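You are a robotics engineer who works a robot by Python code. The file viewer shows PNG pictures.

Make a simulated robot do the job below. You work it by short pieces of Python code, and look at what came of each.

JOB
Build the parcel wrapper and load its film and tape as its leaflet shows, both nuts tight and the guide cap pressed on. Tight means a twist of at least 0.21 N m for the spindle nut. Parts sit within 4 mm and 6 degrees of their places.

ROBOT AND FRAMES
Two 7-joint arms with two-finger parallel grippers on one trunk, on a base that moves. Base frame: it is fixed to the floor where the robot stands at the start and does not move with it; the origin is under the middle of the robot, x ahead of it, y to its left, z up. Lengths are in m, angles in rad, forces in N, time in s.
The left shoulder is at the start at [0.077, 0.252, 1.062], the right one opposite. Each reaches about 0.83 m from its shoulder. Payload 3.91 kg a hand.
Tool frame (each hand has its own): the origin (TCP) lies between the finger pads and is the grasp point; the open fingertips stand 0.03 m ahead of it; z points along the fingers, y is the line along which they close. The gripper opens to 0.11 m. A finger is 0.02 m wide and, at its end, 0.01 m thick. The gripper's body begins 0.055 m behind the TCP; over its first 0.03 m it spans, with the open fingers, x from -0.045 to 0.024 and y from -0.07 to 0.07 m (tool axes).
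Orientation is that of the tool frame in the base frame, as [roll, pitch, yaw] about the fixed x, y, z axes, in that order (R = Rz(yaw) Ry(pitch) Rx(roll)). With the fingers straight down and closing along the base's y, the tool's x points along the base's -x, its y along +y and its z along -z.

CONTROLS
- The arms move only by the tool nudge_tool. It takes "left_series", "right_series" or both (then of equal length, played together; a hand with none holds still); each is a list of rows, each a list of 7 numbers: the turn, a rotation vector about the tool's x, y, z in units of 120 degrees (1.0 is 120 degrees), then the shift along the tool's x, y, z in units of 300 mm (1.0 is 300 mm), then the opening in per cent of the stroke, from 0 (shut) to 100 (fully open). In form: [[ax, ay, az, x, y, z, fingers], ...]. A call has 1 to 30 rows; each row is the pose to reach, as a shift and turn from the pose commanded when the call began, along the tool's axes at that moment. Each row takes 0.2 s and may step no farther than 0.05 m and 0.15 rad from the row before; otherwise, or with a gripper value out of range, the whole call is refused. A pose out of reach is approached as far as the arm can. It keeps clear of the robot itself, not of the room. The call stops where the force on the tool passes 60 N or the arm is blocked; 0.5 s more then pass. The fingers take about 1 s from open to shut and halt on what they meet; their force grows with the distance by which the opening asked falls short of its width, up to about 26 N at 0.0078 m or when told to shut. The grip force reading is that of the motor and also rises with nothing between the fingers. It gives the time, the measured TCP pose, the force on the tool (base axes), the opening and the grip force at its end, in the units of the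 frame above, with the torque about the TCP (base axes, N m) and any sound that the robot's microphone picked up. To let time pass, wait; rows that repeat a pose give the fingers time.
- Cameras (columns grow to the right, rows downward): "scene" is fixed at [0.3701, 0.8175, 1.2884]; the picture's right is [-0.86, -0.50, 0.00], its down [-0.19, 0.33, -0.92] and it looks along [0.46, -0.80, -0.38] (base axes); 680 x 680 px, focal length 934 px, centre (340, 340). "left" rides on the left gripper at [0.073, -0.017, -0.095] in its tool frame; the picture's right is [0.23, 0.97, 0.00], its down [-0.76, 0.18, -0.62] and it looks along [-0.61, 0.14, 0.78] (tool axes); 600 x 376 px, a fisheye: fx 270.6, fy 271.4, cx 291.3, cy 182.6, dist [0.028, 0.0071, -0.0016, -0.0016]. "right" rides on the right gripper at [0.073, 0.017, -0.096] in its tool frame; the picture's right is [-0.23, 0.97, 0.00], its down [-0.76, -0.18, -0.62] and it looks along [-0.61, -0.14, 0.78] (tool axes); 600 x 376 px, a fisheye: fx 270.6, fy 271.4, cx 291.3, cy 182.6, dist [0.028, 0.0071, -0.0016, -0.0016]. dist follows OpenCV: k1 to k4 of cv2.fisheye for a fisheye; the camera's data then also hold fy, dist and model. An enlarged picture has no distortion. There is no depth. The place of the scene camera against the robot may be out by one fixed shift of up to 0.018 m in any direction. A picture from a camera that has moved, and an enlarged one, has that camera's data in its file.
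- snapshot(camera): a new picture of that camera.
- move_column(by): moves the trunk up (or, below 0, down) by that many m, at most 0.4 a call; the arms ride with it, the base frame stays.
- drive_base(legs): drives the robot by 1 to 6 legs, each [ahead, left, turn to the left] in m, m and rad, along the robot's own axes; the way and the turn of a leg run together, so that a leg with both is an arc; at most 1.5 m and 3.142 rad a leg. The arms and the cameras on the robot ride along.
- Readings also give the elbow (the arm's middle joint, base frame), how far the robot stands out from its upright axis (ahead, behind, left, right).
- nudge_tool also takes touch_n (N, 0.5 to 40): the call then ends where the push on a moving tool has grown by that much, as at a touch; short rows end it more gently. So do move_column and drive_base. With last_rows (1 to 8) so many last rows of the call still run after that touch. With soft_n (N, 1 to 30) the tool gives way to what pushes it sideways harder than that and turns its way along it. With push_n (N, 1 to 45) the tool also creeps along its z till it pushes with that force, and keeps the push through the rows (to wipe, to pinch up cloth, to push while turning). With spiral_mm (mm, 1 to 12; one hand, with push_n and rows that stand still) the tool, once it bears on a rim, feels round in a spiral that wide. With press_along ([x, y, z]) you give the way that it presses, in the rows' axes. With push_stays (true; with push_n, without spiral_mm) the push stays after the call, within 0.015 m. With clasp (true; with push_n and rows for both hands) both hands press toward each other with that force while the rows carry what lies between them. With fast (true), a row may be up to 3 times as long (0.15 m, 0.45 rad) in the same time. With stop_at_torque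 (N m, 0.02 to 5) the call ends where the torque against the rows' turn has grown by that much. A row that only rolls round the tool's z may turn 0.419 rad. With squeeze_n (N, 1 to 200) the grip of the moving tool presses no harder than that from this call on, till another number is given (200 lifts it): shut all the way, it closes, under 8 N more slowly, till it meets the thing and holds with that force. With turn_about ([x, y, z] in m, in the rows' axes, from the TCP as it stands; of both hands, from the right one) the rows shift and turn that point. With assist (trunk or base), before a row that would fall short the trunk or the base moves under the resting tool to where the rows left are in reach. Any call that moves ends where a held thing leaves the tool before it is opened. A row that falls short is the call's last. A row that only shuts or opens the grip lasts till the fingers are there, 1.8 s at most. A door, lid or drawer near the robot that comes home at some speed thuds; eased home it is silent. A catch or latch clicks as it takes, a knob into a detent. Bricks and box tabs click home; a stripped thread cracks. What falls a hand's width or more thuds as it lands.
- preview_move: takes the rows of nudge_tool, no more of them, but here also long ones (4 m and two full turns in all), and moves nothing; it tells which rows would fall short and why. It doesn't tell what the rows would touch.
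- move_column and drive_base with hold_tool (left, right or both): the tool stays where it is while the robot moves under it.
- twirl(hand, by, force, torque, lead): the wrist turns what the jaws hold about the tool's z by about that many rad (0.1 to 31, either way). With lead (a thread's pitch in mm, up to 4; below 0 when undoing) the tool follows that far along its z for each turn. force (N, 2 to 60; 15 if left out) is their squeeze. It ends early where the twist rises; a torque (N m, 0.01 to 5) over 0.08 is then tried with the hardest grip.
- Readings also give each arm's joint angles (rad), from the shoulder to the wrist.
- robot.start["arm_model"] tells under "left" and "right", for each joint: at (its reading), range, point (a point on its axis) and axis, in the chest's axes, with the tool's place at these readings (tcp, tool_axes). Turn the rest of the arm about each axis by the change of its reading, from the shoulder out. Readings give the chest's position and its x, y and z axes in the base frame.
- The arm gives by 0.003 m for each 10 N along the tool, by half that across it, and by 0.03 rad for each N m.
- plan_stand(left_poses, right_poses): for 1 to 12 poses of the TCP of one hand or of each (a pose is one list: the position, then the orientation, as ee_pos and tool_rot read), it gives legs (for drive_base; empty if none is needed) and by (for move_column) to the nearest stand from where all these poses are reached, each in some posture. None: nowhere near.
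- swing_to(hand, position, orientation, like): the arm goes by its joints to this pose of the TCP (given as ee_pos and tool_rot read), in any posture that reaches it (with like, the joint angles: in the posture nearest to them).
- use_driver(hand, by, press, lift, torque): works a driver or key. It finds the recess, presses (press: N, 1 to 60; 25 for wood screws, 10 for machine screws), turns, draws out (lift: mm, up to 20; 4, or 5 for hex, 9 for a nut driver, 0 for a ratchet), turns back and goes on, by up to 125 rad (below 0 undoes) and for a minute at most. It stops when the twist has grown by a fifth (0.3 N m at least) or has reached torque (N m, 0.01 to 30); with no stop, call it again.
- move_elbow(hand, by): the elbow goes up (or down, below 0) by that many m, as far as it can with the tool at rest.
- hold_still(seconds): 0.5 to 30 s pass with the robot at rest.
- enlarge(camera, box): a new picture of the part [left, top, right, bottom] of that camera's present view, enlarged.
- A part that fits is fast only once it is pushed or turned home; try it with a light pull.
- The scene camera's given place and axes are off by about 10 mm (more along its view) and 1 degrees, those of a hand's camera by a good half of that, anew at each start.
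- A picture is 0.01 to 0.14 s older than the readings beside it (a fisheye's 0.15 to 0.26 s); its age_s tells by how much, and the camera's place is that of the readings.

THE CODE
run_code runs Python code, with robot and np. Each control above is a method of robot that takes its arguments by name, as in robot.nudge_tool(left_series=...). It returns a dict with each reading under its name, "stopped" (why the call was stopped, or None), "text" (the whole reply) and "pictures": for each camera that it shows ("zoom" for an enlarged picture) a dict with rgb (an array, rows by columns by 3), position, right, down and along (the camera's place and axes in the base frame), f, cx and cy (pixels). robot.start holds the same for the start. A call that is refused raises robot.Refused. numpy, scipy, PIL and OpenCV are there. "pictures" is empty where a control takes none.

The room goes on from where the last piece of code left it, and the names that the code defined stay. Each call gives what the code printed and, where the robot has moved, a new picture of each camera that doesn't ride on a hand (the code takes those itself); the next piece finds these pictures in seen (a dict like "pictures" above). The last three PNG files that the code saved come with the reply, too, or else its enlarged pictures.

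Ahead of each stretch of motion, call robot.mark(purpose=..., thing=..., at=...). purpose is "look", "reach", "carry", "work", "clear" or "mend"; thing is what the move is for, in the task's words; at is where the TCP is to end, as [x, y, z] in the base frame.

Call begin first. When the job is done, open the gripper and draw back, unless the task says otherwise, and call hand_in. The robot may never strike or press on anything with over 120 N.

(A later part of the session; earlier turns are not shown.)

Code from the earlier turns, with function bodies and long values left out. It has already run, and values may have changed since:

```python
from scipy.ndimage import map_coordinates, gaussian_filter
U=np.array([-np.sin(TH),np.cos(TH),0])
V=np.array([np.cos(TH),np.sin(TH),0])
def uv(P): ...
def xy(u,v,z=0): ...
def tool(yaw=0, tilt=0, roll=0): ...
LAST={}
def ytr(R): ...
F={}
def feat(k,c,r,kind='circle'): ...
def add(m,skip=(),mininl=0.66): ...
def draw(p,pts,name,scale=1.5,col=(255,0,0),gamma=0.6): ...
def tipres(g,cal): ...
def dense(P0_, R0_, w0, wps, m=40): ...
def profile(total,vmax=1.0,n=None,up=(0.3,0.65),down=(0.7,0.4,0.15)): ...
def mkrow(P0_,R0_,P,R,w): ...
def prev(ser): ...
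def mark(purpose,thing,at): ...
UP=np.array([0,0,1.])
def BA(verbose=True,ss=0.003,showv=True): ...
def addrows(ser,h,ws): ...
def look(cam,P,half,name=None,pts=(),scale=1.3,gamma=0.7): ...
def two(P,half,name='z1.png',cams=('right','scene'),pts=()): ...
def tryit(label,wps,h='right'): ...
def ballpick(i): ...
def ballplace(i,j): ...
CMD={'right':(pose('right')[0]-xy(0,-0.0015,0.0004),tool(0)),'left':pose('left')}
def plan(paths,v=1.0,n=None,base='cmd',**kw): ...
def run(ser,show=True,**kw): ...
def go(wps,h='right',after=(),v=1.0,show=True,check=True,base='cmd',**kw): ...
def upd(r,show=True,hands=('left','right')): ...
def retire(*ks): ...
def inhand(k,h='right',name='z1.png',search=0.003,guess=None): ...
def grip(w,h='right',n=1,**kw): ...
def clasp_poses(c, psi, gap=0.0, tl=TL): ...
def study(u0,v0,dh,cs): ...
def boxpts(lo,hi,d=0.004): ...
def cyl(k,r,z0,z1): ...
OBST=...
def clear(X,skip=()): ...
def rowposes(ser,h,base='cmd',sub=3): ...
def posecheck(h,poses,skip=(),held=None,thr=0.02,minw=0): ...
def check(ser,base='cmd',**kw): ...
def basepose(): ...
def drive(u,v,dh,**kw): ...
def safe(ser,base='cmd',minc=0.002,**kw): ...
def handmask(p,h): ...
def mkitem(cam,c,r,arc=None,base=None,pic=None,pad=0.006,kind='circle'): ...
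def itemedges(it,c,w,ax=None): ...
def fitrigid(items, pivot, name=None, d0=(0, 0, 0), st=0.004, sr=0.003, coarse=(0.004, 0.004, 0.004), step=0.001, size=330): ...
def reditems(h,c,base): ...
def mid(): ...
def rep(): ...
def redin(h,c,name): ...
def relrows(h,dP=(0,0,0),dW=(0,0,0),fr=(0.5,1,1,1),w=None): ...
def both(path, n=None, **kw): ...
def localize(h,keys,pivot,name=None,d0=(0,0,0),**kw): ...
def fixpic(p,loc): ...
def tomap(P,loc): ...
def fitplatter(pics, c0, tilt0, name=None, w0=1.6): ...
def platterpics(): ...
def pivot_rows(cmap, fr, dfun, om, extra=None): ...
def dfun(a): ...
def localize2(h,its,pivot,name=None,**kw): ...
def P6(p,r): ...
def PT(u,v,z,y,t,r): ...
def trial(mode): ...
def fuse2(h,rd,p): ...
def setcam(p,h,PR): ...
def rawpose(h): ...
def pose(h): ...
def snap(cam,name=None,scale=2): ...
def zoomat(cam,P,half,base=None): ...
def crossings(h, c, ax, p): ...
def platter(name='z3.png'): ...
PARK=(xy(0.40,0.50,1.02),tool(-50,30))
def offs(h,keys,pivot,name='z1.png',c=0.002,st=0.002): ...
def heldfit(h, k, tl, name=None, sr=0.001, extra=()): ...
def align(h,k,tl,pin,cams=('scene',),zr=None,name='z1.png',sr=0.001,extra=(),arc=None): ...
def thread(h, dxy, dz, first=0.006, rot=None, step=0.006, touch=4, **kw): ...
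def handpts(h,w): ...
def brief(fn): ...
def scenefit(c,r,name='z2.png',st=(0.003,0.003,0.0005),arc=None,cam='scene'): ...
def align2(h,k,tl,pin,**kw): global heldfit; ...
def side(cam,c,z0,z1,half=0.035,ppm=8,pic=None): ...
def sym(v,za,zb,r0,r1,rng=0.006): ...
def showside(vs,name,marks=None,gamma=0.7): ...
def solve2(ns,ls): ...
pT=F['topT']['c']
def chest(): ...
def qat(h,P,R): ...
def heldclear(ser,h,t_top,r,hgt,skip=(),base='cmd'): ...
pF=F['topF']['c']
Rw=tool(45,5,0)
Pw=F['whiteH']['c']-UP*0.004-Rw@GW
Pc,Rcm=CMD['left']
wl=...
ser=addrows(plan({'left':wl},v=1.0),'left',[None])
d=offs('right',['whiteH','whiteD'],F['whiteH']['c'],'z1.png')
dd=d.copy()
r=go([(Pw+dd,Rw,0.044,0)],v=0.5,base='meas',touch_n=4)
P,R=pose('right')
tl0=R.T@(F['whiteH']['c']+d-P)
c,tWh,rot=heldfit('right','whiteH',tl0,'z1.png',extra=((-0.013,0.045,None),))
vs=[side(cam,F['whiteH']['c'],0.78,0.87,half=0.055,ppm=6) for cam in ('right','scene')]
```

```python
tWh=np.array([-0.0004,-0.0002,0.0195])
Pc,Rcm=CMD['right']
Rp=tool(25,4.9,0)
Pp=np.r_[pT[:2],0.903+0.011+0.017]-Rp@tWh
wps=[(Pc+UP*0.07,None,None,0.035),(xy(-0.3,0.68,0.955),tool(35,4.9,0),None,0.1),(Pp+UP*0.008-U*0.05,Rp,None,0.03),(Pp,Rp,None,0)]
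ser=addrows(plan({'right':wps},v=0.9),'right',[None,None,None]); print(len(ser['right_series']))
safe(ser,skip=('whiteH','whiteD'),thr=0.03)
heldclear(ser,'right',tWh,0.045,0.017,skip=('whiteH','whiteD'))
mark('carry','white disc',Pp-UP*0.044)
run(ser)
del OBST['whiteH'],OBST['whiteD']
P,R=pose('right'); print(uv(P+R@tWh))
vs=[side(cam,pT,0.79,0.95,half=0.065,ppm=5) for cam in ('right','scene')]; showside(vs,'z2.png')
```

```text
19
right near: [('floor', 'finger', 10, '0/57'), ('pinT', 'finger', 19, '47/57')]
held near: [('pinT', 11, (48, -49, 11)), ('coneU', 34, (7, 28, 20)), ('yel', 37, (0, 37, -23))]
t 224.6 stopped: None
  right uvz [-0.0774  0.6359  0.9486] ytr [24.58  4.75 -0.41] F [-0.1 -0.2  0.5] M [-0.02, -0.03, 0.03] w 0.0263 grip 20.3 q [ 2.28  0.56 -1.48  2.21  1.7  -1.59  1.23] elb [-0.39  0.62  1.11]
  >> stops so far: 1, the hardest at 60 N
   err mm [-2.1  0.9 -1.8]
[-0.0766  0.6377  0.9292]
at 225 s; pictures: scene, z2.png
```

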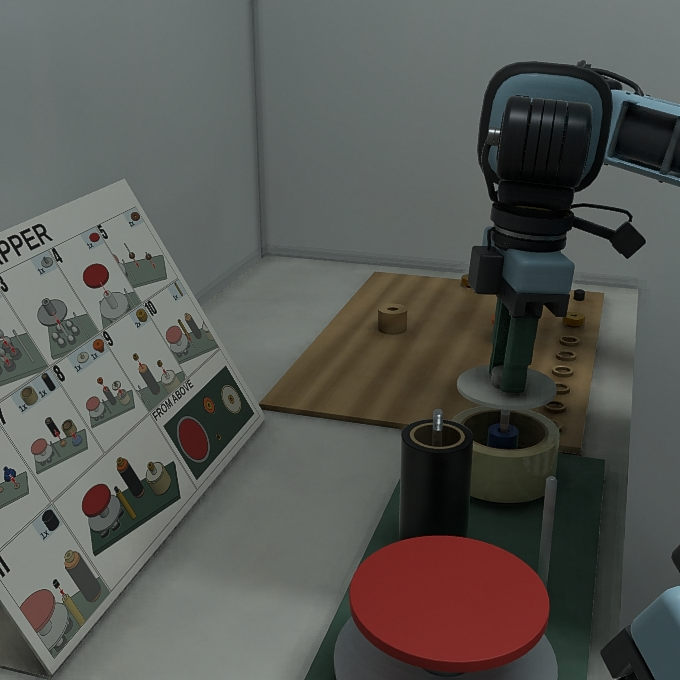

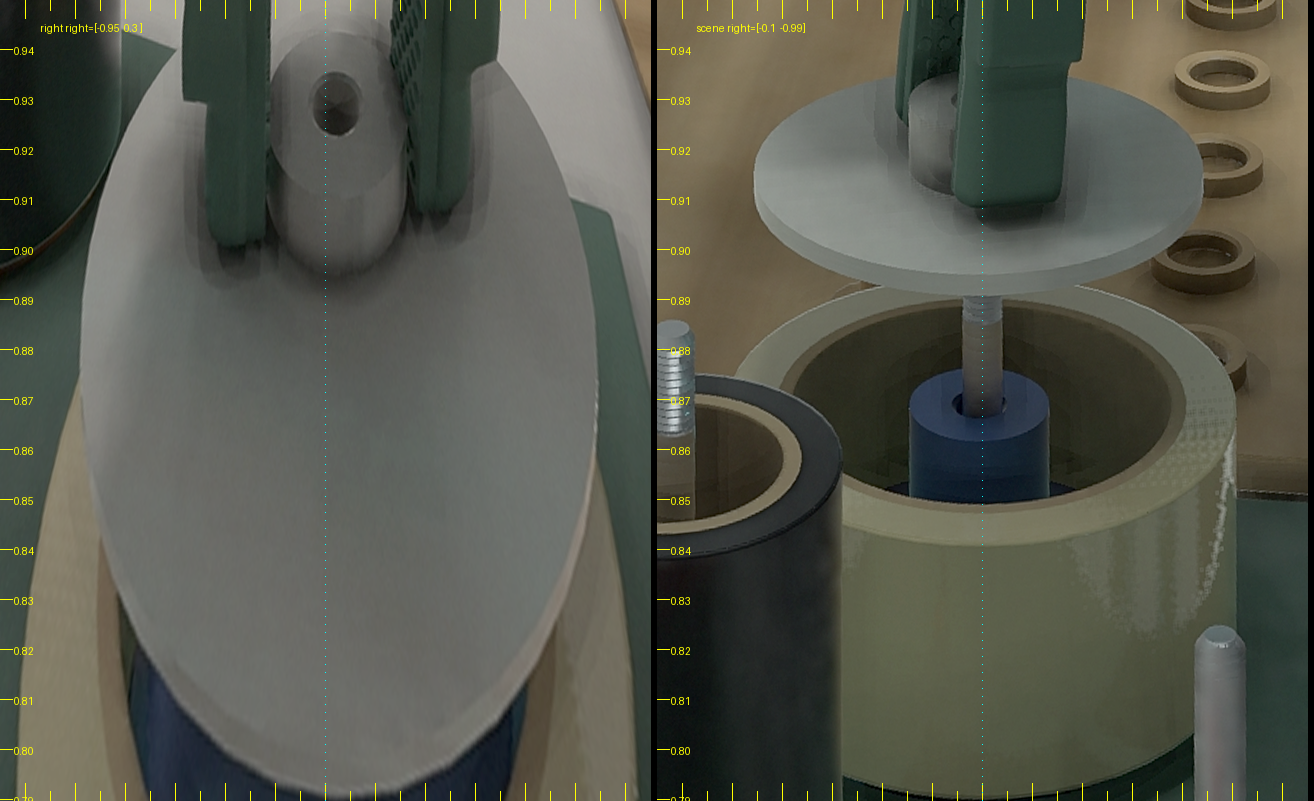

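```python
dd=solve2([v['n'] for v in vs],[0.0020,-0.0008]); print(uv(dd)*1000)
r=thread('right',-dd,-0.046,first=0.006,step=0.005,touch=5)
P,R=pose('right'); print(uv(P+R@tWh))
vs=[side(cam,pT,0.79,0.93,half=0.065,ppm=5) for cam in ('right','scene')]; showside(vs,'z2.png')
```

```text
[-1.7839  0.99    0.    ]
t 227.0 stopped: stopped in row 10 (right hand): the force on the tool changed by as much as was asked; the commanded pose now lies on the row's line, as far along as the tool got
  right uvz [-0.0742  0.6344  0.9215] ytr [24.59  4.82 -0.17] F [-2.5  1.6 -0.4] M [-0.1, -0.06, -0.01] w 0.0263 grip 20.0 q [ 2.23  0.55 -1.52  2.23  1.62 -1.57  1.25] elb [-0.39  0.63  1.1 ]
  >> stops so far: 1, the hardest at 60 N | stopped in row 10 (right hand): the force on the tool changed by as much as was asked; the commanded pose now lies on the row's line, as far along as the tool got
[-0.0735  0.6363  0.9021]
at 227 s; pictures: scene, z2.png
```

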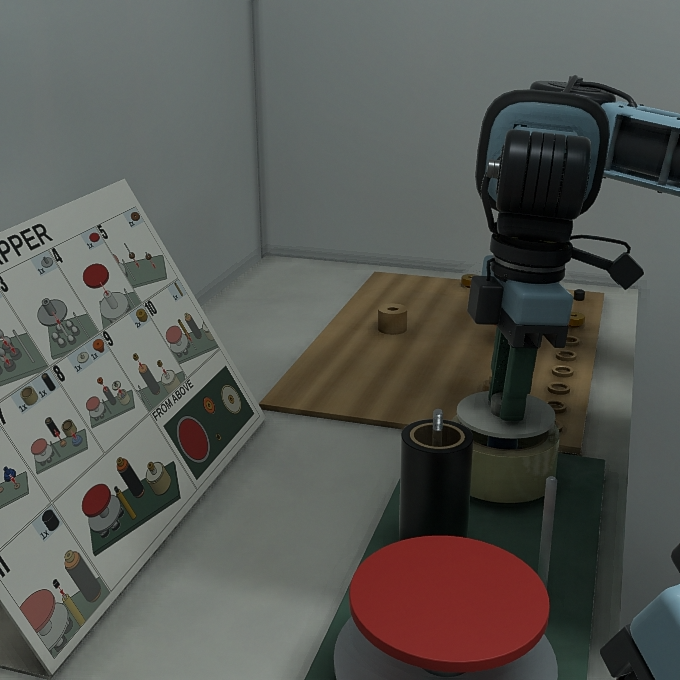

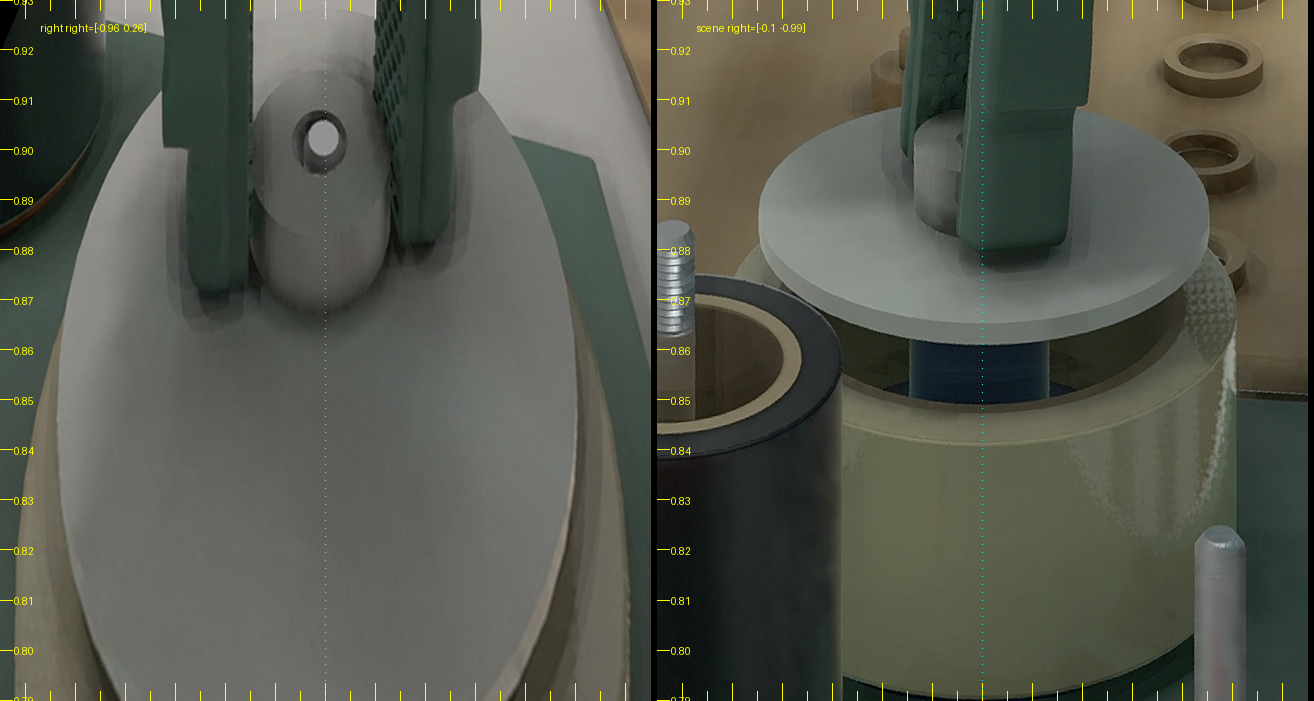

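```python
r=robot.hold_still(seconds=0.5); upd(r); print(r['right_mean force'], uv(np.array(r['right_mean force'])))
vs=[side(cam,pT,0.88,0.92,half=0.02,ppm=16) for cam in ('right','scene')]; showside(vs,'z2.png')
```

```text
t 227.5 stopped: None
  left uvz [0.4194 0.5097 1.0199] ytr [-49.73  30.13   0.27] F [0.2 1.5 0.5] M [0.04, 0.0, 0.02] w 0.0736 grip 0.0 q [ 2.24  2.13 -1.17  2.41  2.18 -1.49 -0.49] elb [0.56 0.17 1.06]
  right uvz [-0.0744  0.6341  0.9216] ytr [24.59  4.86 -0.15] F [-3.4  3.1 -1.9] M [-0.04, -0.1, 0.0] w 0.0263 grip 20.4 q [ 2.23  0.55 -1.52  2.23  1.62 -1.57  1.25] elb [-0.39  0.63  1.1 ]
  >> stops so far: 1, the hardest at 60 N
[2.83, -1.83, -0.8] [-2.4041  2.3618 -0.8   ]
at 228 s; pictures: scene, z2.png
```

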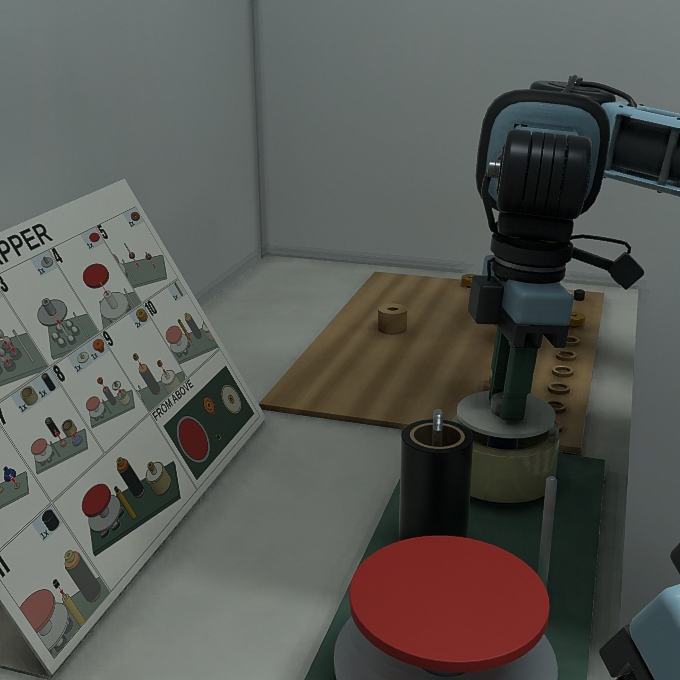

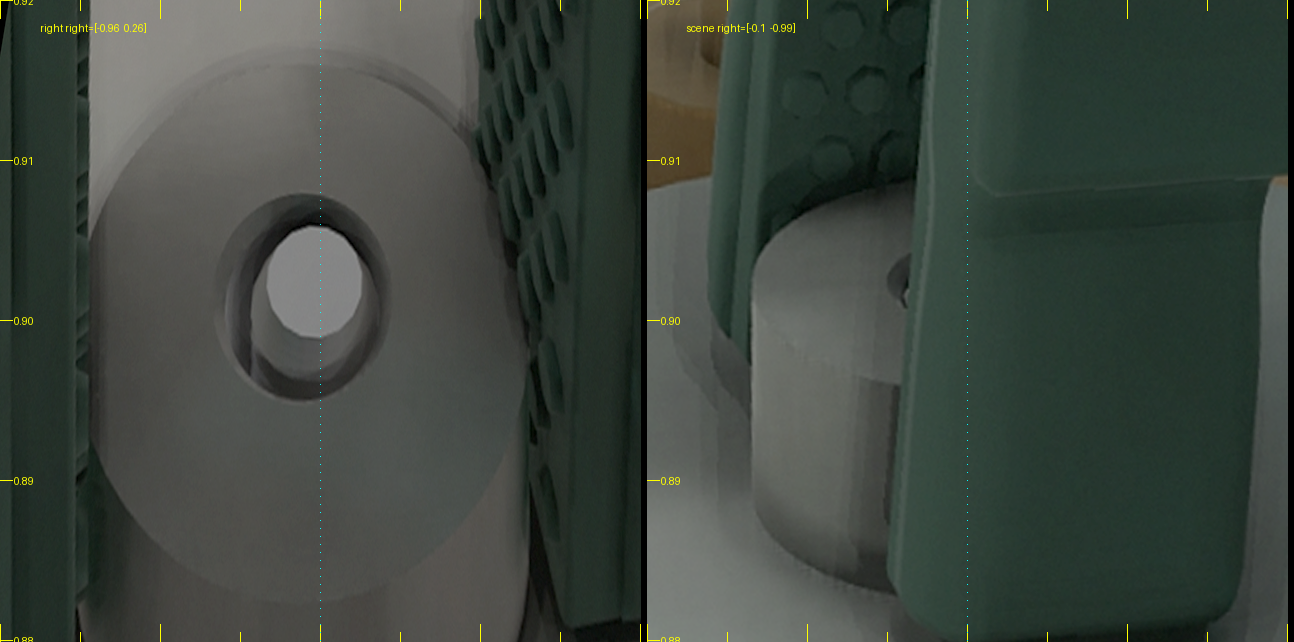

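```python
r=thread('right',-0.0009*U+0.0008*V,-0.018,first=0.004,step=0.005,touch=6)
P,R=pose('right'); print(uv(P+R@tWh))
vs=[side(cam,pT,0.79,0.93,half=0.065,ppm=5) for cam in ('right','scene')]; showside(vs,'z2.png')
```

```text
t 229.5 stopped: stopped in row 6 (right hand): the force on the tool changed by as much as was asked; the commanded pose now lies on the row's line, as far along as the tool got
  right uvz [-0.0741  0.6352  0.9065] ytr [24.65  4.86 -0.34] F [-0.8 -0.6  0.1] M [0.0, -0.01, 0.02] w 0.0263 grip 20.9 q [ 2.2   0.55 -1.54  2.23  1.58 -1.55  1.25] elb [-0.39  0.62  1.09]
  >> stops so far: 1, the hardest at 60 N | stopped in row 6 (right hand): the force on the tool changed by as much as was asked; the commanded pose now lies on the row's line, as far along as the tool got
[-0.0733  0.6371  0.8871]
at 230 s; pictures: scene, z2.png
```

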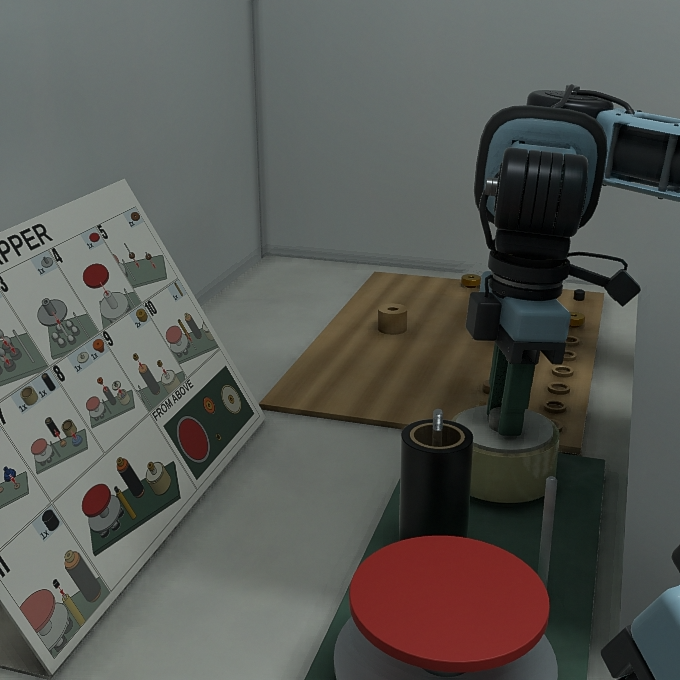

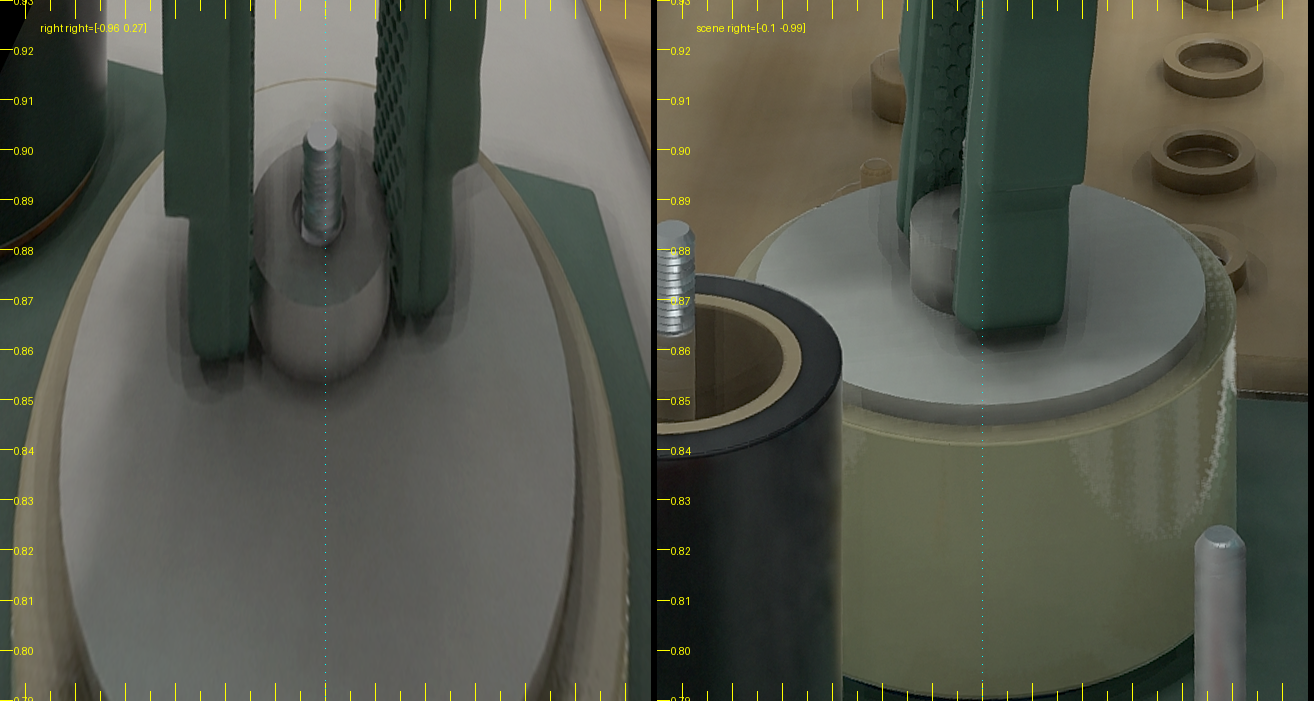

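```python
OBST['whiteD']=(pT[:2].copy(),0.045,0.8128,0.874); OBST['whiteH']=(pT[:2].copy(),0.014,0.8128,0.887)
P,R=pose('right')
mark('clear','white disc',P)
grip(0.042)
Ru=tool(25,10,0); GU=np.array([0,0,0.0255]); Pu=F['coneU']['c']-UP*0.003-Ru@GU
Pc,Rcm=CMD['right']
wr=[(Pc+UP*0.048,None,None,0.025),(xy(-0.25,0.675,0.95),Ru,0.066,0.1),(Pu+UP*0.05+U*0.02,Ru,None,0.03),(Pu+UP*0.022,Ru,0.066,0)]
ser=addrows(plan({'right':wr},v=1.0),'right',[None,None]); print(len(ser['right_series']))
safe(ser,skip=('whiteH','whiteD'),thr=0.03)
mark('reach','upper orange cone',Pu)
run(ser)
d=offs('right',['coneU','nutA'],F['coneU']['c'],'z1.png'); print(uv(d)*1000)
vs=[side(cam,F['coneU']['c'],0.79,0.88,half=0.05,ppm=6) for cam in ('right','scene')]; showside(vs,'z2.png')
```

```text
t 230.1 stopped: None
  right uvz [-0.0741  0.6352  0.9065] ytr [24.65  4.86 -0.33] F [ 0.4 -0.2 -0.5] M [0.0, -0.02, 0.0] w 0.0425 grip 0.1 q [ 2.2   0.55 -1.54  2.23  1.58 -1.55  1.25] elb [-0.39  0.62  1.09]
  >> stops so far: 1, the hardest at 60 N
   err mm [-0.   0.1 -0. ]
14
right near: [('tape', 'finger', 6, '0/42'), ('blueH', 'finger', 9, '0/42'), ('coneU', 'finger', 15, '36/42'), ('pinT', 'finger', 15, '5/42'), ('coneU2', 'finger', 24, '36/42')]
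t 233.0 stopped: None
  right uvz [-0.4438  0.6716  0.8852] ytr [25.07  9.94 -0.38] F [ 0.2  0.3 -0.6] M [0.02, -0.03, -0.01] w 0.0661 grip 0.0 q [ 1.99  1.57 -1.43  2.05  1.58 -1.41  0.04] elb [-0.57  0.35  1.07]
  >> stops so far: 1, the hardest at 60 N
   err mm [-0.8 -0.2  0.1]
shift uvz mm [-1.07  0.1   0.53] turn mrad [-0.1  0.   0. ] sd [0.1 0.1 0.2 1.5 1.5 1.5] inl ['156/160']
[-1.0743  0.1004  0.5283]
at 233 s; pictures: scene, z1.png, z2.png
```

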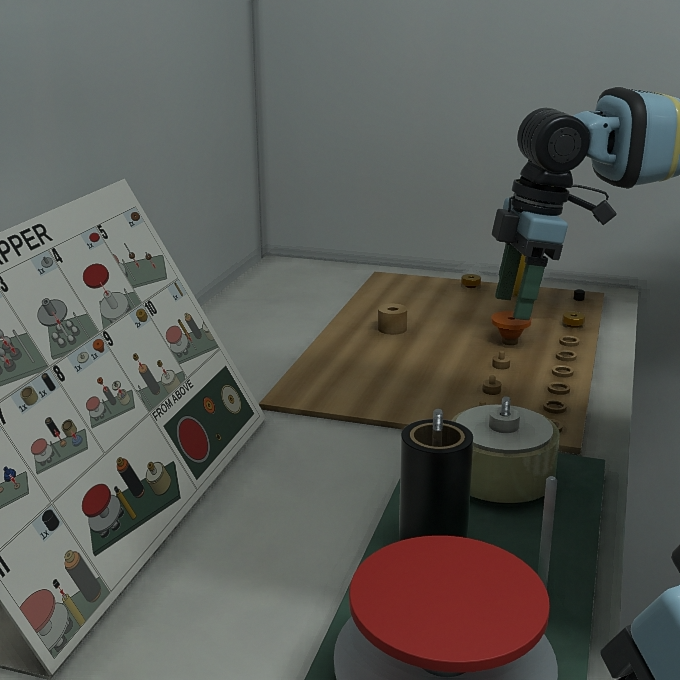

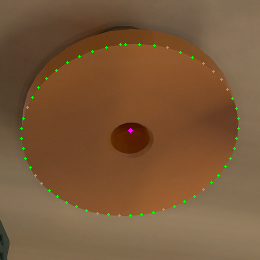

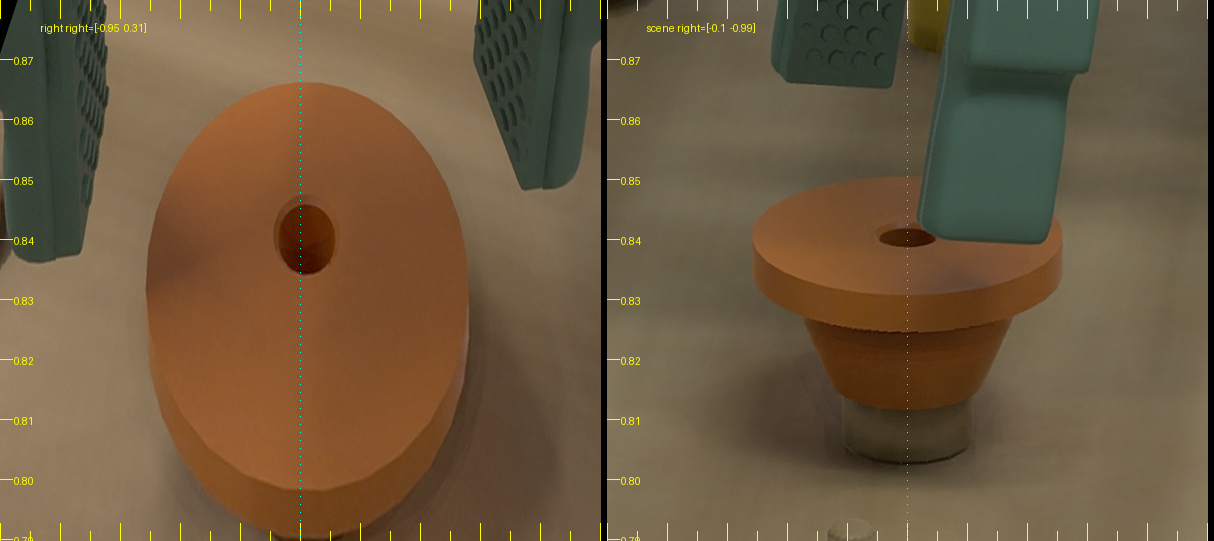

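```python
dd=d.copy(); dd[2]=0
r=go([(Pu+dd,Ru,0.064,0)],v=0.5,base='meas',touch_n=4)
assert r['stopped'] is None
grip(0.0465)
P,R=pose('right')
tl0=R.T@(F['coneU']['c']+d-P); print(tl0*1000)
c,tU,rot=heldfit('right','coneU',tl0,'z1.png'); print(uv(c),rot)
vs=[side(cam,F['coneU']['c'],0.79,0.88,half=0.05,ppm=6) for cam in ('right','scene')]; showside(vs,'z2.png')
```

```text
t 234.4 stopped: None
  right uvz [-0.4438  0.6727  0.8634] ytr [25.19  9.85 -0.09] F [-1.  -0.2 -0.7] M [0.03, -0.02, 0.01] w 0.0641 grip 0.1 q [ 1.95  1.57 -1.45  2.05  1.54 -1.35  0.04] elb [-0.58  0.36  1.07]
  >> stops so far: 1, the hardest at 60 N
   err mm [-0.4  0.5  0.4]
t 235.1 stopped: None
  right uvz [-0.4436  0.6718  0.8631] ytr [24.8   9.78  0.4 ] F [ 1.3 -0.   0.5] M [0.0, -0.02, -0.03] w 0.0509 grip 15.4 q [ 1.95  1.57 -1.45  2.06  1.52 -1.35  0.06] elb [-0.58  0.36  1.07]
  >> stops so far: 1, the hardest at 60 N
   err mm [-0.1 -0.4  0.1]
[-0.5739 -0.3993 21.9965]
shift uvz mm [0.28 0.1  0.19] turn mrad [0.  0.1 0. ] sd [0.2 0.1 0.2 1.  1.  1. ] inl ['98/99']
coneU in tool mm [-0.81 -0.19 21.84]
[-0.442   0.676   0.8417] [0. 0. 0.]
at 235 s; pictures: scene, z1.png, z2.png
```

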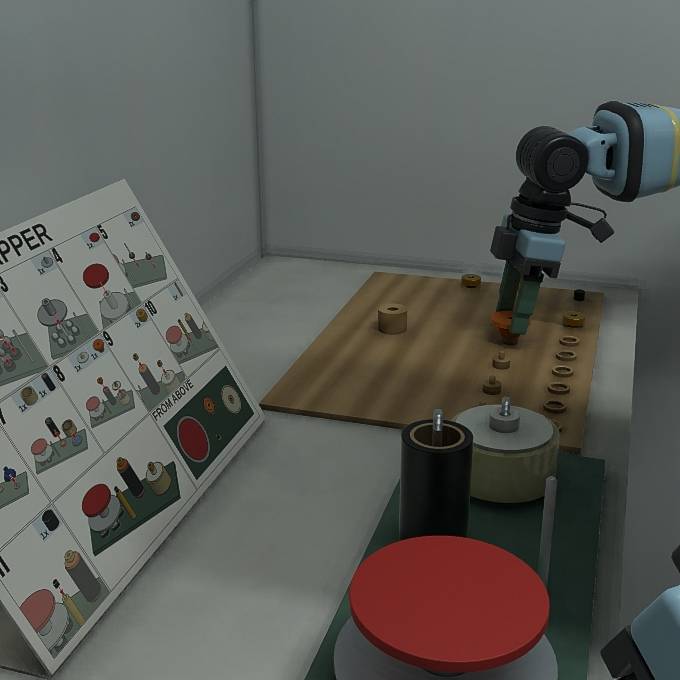

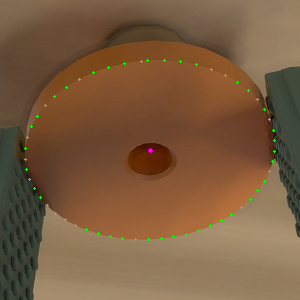

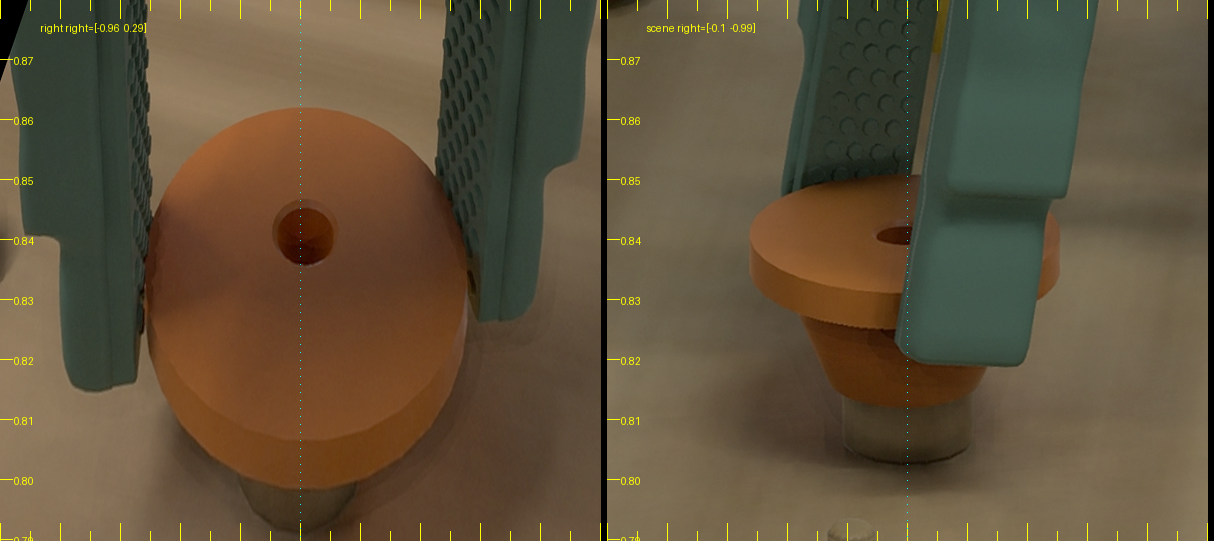

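```python
Pc,Rcm=CMD['right']
Rp=tool(20,9.9,0)
Pp=np.r_[pF[:2],0.9449+0.011+0.024]-Rp@tU
wps=[(Pc+UP*0.012,None,None,0.005),(Pc+UP*0.06,None,None,0.03),(xy(-0.2,0.685,0.99),Rp,None,0.1),(Pp+UP*0.008-U*0.05,Rp,None,0.03),(Pp,Rp,None,0)]
ser=addrows(plan({'right':wps},v=0.9),'right',[None,None,None]); print(len(ser['right_series']))
safe(ser,skip=('coneU','coneU2'),thr=0.03)
heldclear(ser,'right',tU,0.026,0.024,skip=('coneU','coneU2'))
mark('carry','upper orange cone',Pp-UP*0.05)
run(ser)
del OBST['coneU'],OBST['coneU2']
OBST['ped4']=(F['coneU']['c'][:2].copy(),0.012,0.8068,0.826)
P,R=pose('right'); print(uv(P+R@tU))
vs=[side(cam,pF,0.87,1.0,half=0.04,ppm=7) for cam in ('right','scene')]; showside(vs,'z2.png')
```

```text
19
right near: [('floor', 'finger', 25, '0/57')]
held near: [('pinF', 11, (48, -30, 11)), ('film', 33, (48, -55, 33))]
t 239.0 stopped: None
  right uvz [0.0478 0.6718 1.0009] ytr [20.    9.9  -0.07] F [ 0.7  0.1 -0.6] M [-0.01, 0.01, 0.0] w 0.0509 grip 15.3 q [ 2.37  0.18 -1.44  1.84  1.68 -1.62  1.33] elb [-0.27  0.65  1.15]
  >> stops so far: 1, the hardest at 60 N
   err mm [-1.1 -0.9 -0.4]
[0.0492 0.6761 0.9795]
at 239 s; pictures: scene, z2.png
```

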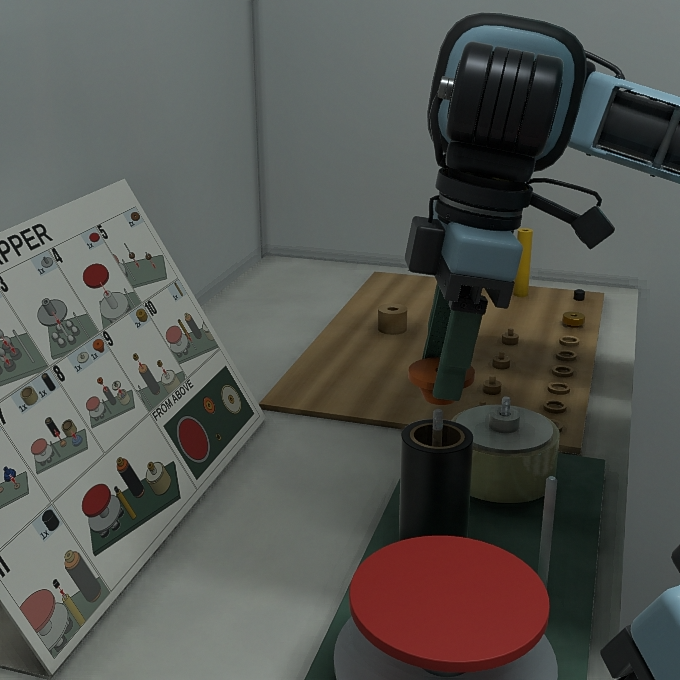

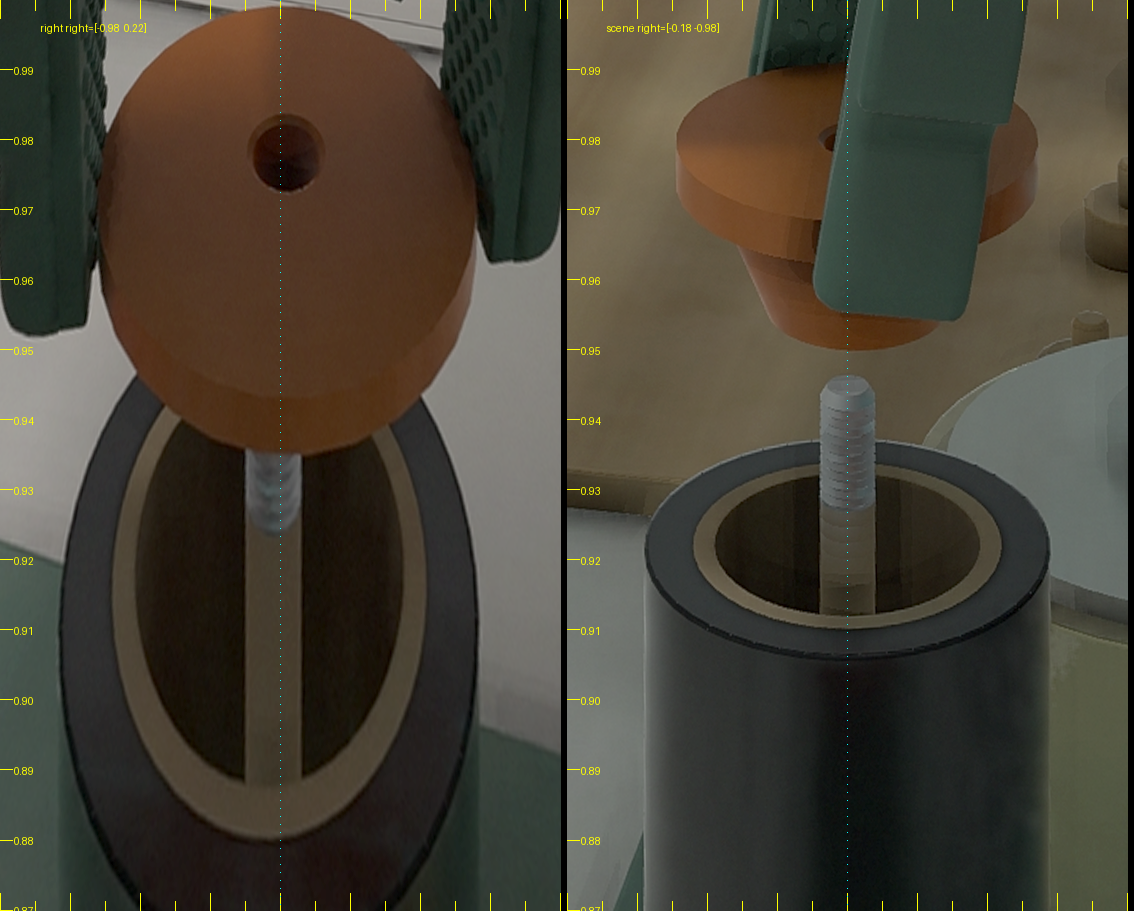

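```python
dd=solve2([v['n'] for v in vs],[0.0021,0.0014]); print(uv(dd)*1000)
r=thread('right',-dd,-0.0475,first=0.006,step=0.005,touch=6)
P,R=pose('right'); print(uv(P+R@tU))
vs=[side(cam,pF,0.87,0.97,half=0.04,ppm=7) for cam in ('right','scene')]; showside(vs,'z2.png')
```

```text
[-2.372  -0.9862  0.    ]
t 241.8 stopped: None
  right uvz [0.0504 0.6736 0.9558] ytr [20.08  9.73  0.04] F [-2.  -0.2  1.3] M [-0.17, -0.04, -0.02] w 0.0509 grip 15.7 q [ 2.31  0.17 -1.52  1.87  1.6  -1.56  1.35] elb [-0.27  0.65  1.13]
  >> stops so far: 1, the hardest at 60 N
   err mm [-0.8 -0.   2. ]
[0.0518 0.6779 0.9344]
at 242 s; pictures: scene, z2.png
```

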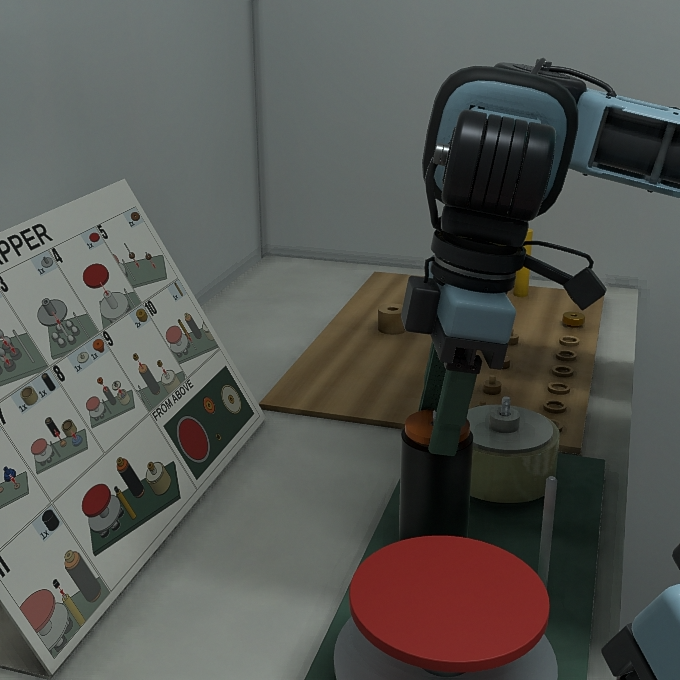

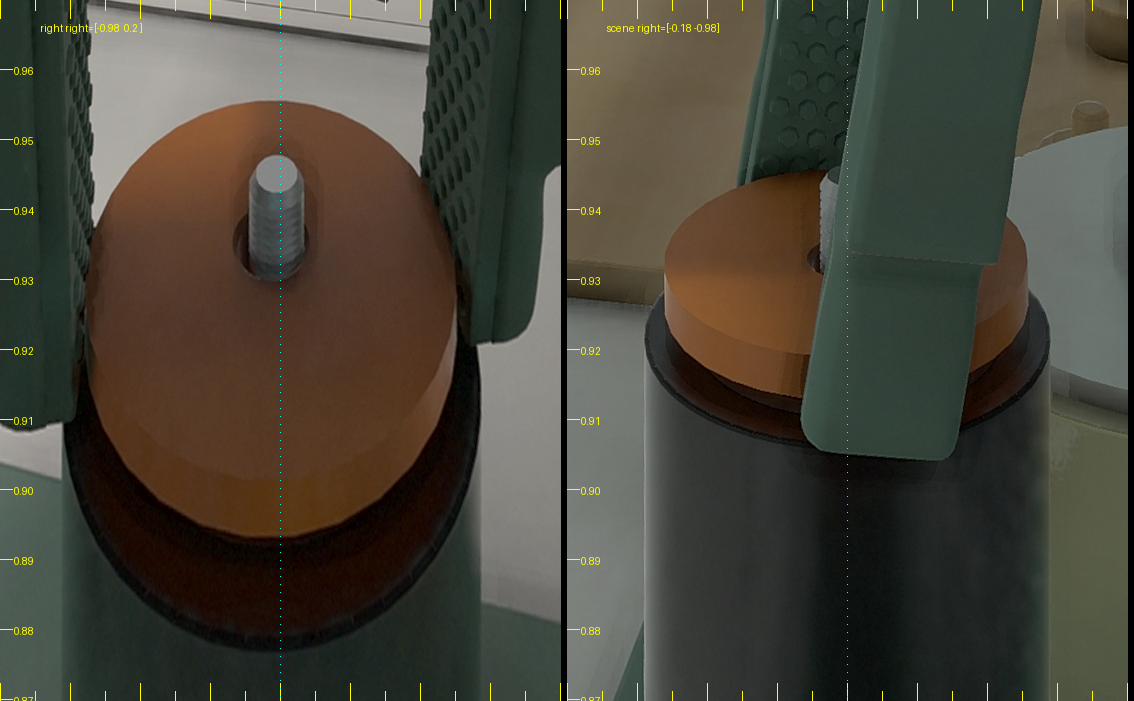

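```python
v1=side('scene',pT,0.882,0.908,half=0.012,ppm=26)
v2=side('scene',F['nutA']['c'],0.800,0.830,half=0.02,ppm=20)
v3=side('scene',F['nutB']['c'],0.800,0.830,half=0.02,ppm=20)
showside([v1],'z1.png'); showside([v2,v3],'z2.png')
g=v1['im'].astype(float).mean(2); m=g.shape[1]//2
rows=(v1['z']>0.8865)&(v1['z']<0.9)
prof=g[rows][:,m-15:m+15].mean(1); prof-=gaussian_filter(prof,25)
ps=np.arange(0.7,3,0.01); zz_=v1['z'][rows]*1000
amp=[abs((prof*np.hanning(len(prof))*np.exp(2j*np.pi*zz_/p_)).sum()) for p_ in ps]; print('pitch',ps[np.argmax(amp)])
print(LAST["right joints allow a turn about the tool's z of"], F['nutA'],F['nutB'])
```

```text
pitch 1.2600000000000005
[1.571, -4.363] {'c': array([ 0.7007, -0.382 ,  0.8215]), 'r': 0.01465, 'kind': 'circle', 'sd': array([0.0003, 0.0003, 0.0009])} {'c': array([ 0.8858, -0.4659,  0.8215]), 'r': 0.01465, 'kind': 'circle', 'sd': array([0.0004, 0.0005, 0.0009])}
at 242 s; pictures: z1.png, z2.png
```

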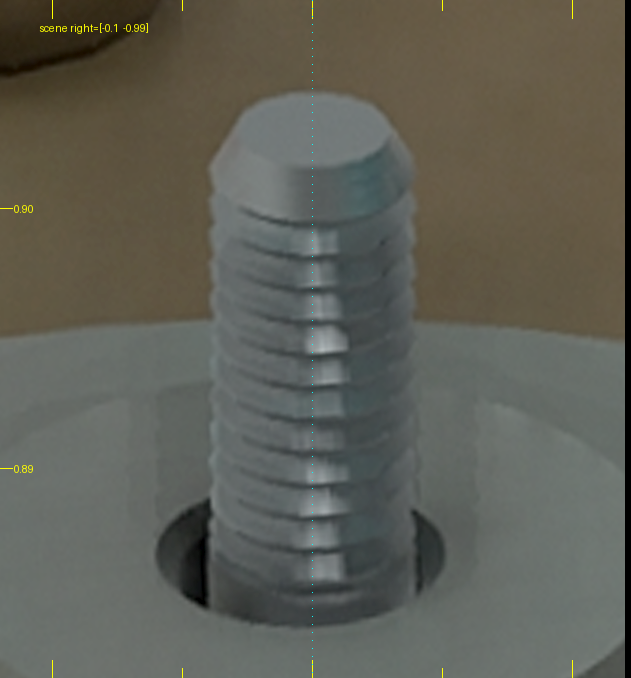

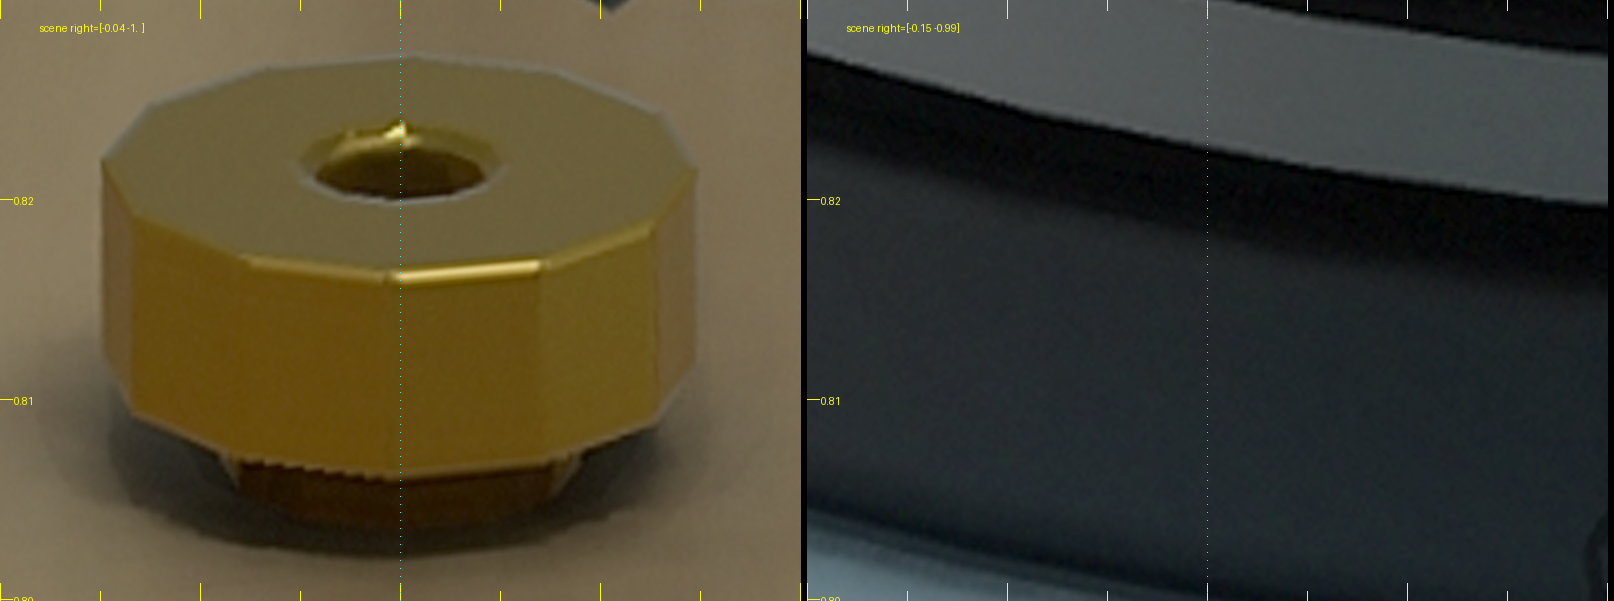

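```python
OBST['coneU']=(pF[:2].copy(),0.026,0.8128,0.929)
P,R=pose('right')
Rn=tool(75,0,0); GN=np.array([0,0,0.019]); Pn=F['nutA']['c']-Rn@GN
print(qat('right',Pn,Rn)[0], qat('right',np.r_[pT[:2],0.94],tool(165,0,0))[0])
mark('clear','upper orange cone',P)
grip(0.064)
Pc,Rcm=CMD['right']
wr=[(Pc+UP*0.04,None,None,0.025),(xy(-0.25,0.65,0.975),tool(45,4,0),0.046,0.1),(Pn+UP*0.07+U*0.03,Rn,None,0.04),(Pn+UP*0.024,Rn,0.046,0)]
ser=addrows(plan({'right':wr},v=1.0),'right',[None,None]); print(len(ser['right_series']))
safe(ser,skip=('film','coneU'),thr=0.03)
mark('reach','nut',Pn)
run(ser)
d=offs('right',['nutA'],F['nutA']['c'],'z1.png'); print(uv(d)*1000)
vs=[side(cam,F['nutA']['c'],0.795,0.855,half=0.035,ppm=9) for cam in ('right','scene')]; showside(vs,'z2.png')
vs2=[side(cam,pF,0.89,0.96,half=0.04,ppm=8) for cam in ('right','scene')]; showside(vs2,'z3.png')
```

```text
[ 2.1272  1.7502 -1.6829  2.004   1.5229 -1.468  -1.0509] [ 2.164   0.5151 -1.3989  2.1502  1.7016 -1.7124 -1.2309]
t 242.4 stopped: None
  right uvz [0.0529 0.673  0.9554] ytr [20.1   9.74  0.07] F [ 0.7  0.9 -0.9] M [0.01, -0.01, 0.04] w 0.0642 grip 0.0 q [ 2.31  0.17 -1.52  1.86  1.6  -1.56  1.35] elb [-0.27  0.66  1.13]
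  >> stops so far: 1, the hardest at 60 N
   err mm [ 1.7 -0.6  1.6]
19
right near: [('nutA', 'finger', 16, '51/57'), ('pinF', 'finger', 18, '8/57'), ('floor', 'finger', 28, '51/57')]
t 246.3 stopped: None
  right uvz [-0.5255  0.5999  0.8634] ytr [75.07  0.17 -0.25] F [ 0.  -0.2  0.8] M [0.03, -0.02, -0.01] w 0.0463 grip 0.0 q [ 2.    1.76 -1.5   2.    1.57 -1.51 -1.06] elb [-0.57  0.3   1.07]
  >> stops so far: 1, the hardest at 60 N
   err mm [ 0.3 -0.4 -1.1]
shift uvz mm [ 2.62  0.94 -2.51] turn mrad [ 0.1 -0.1 -0. ] sd [0.1 0.3 0.5 1.6 1.5 1.5] inl ['97/160']
[ 2.6157  0.9432 -2.5078]
at 246 s; pictures: scene, z1.png, z2.png, z3.png
```

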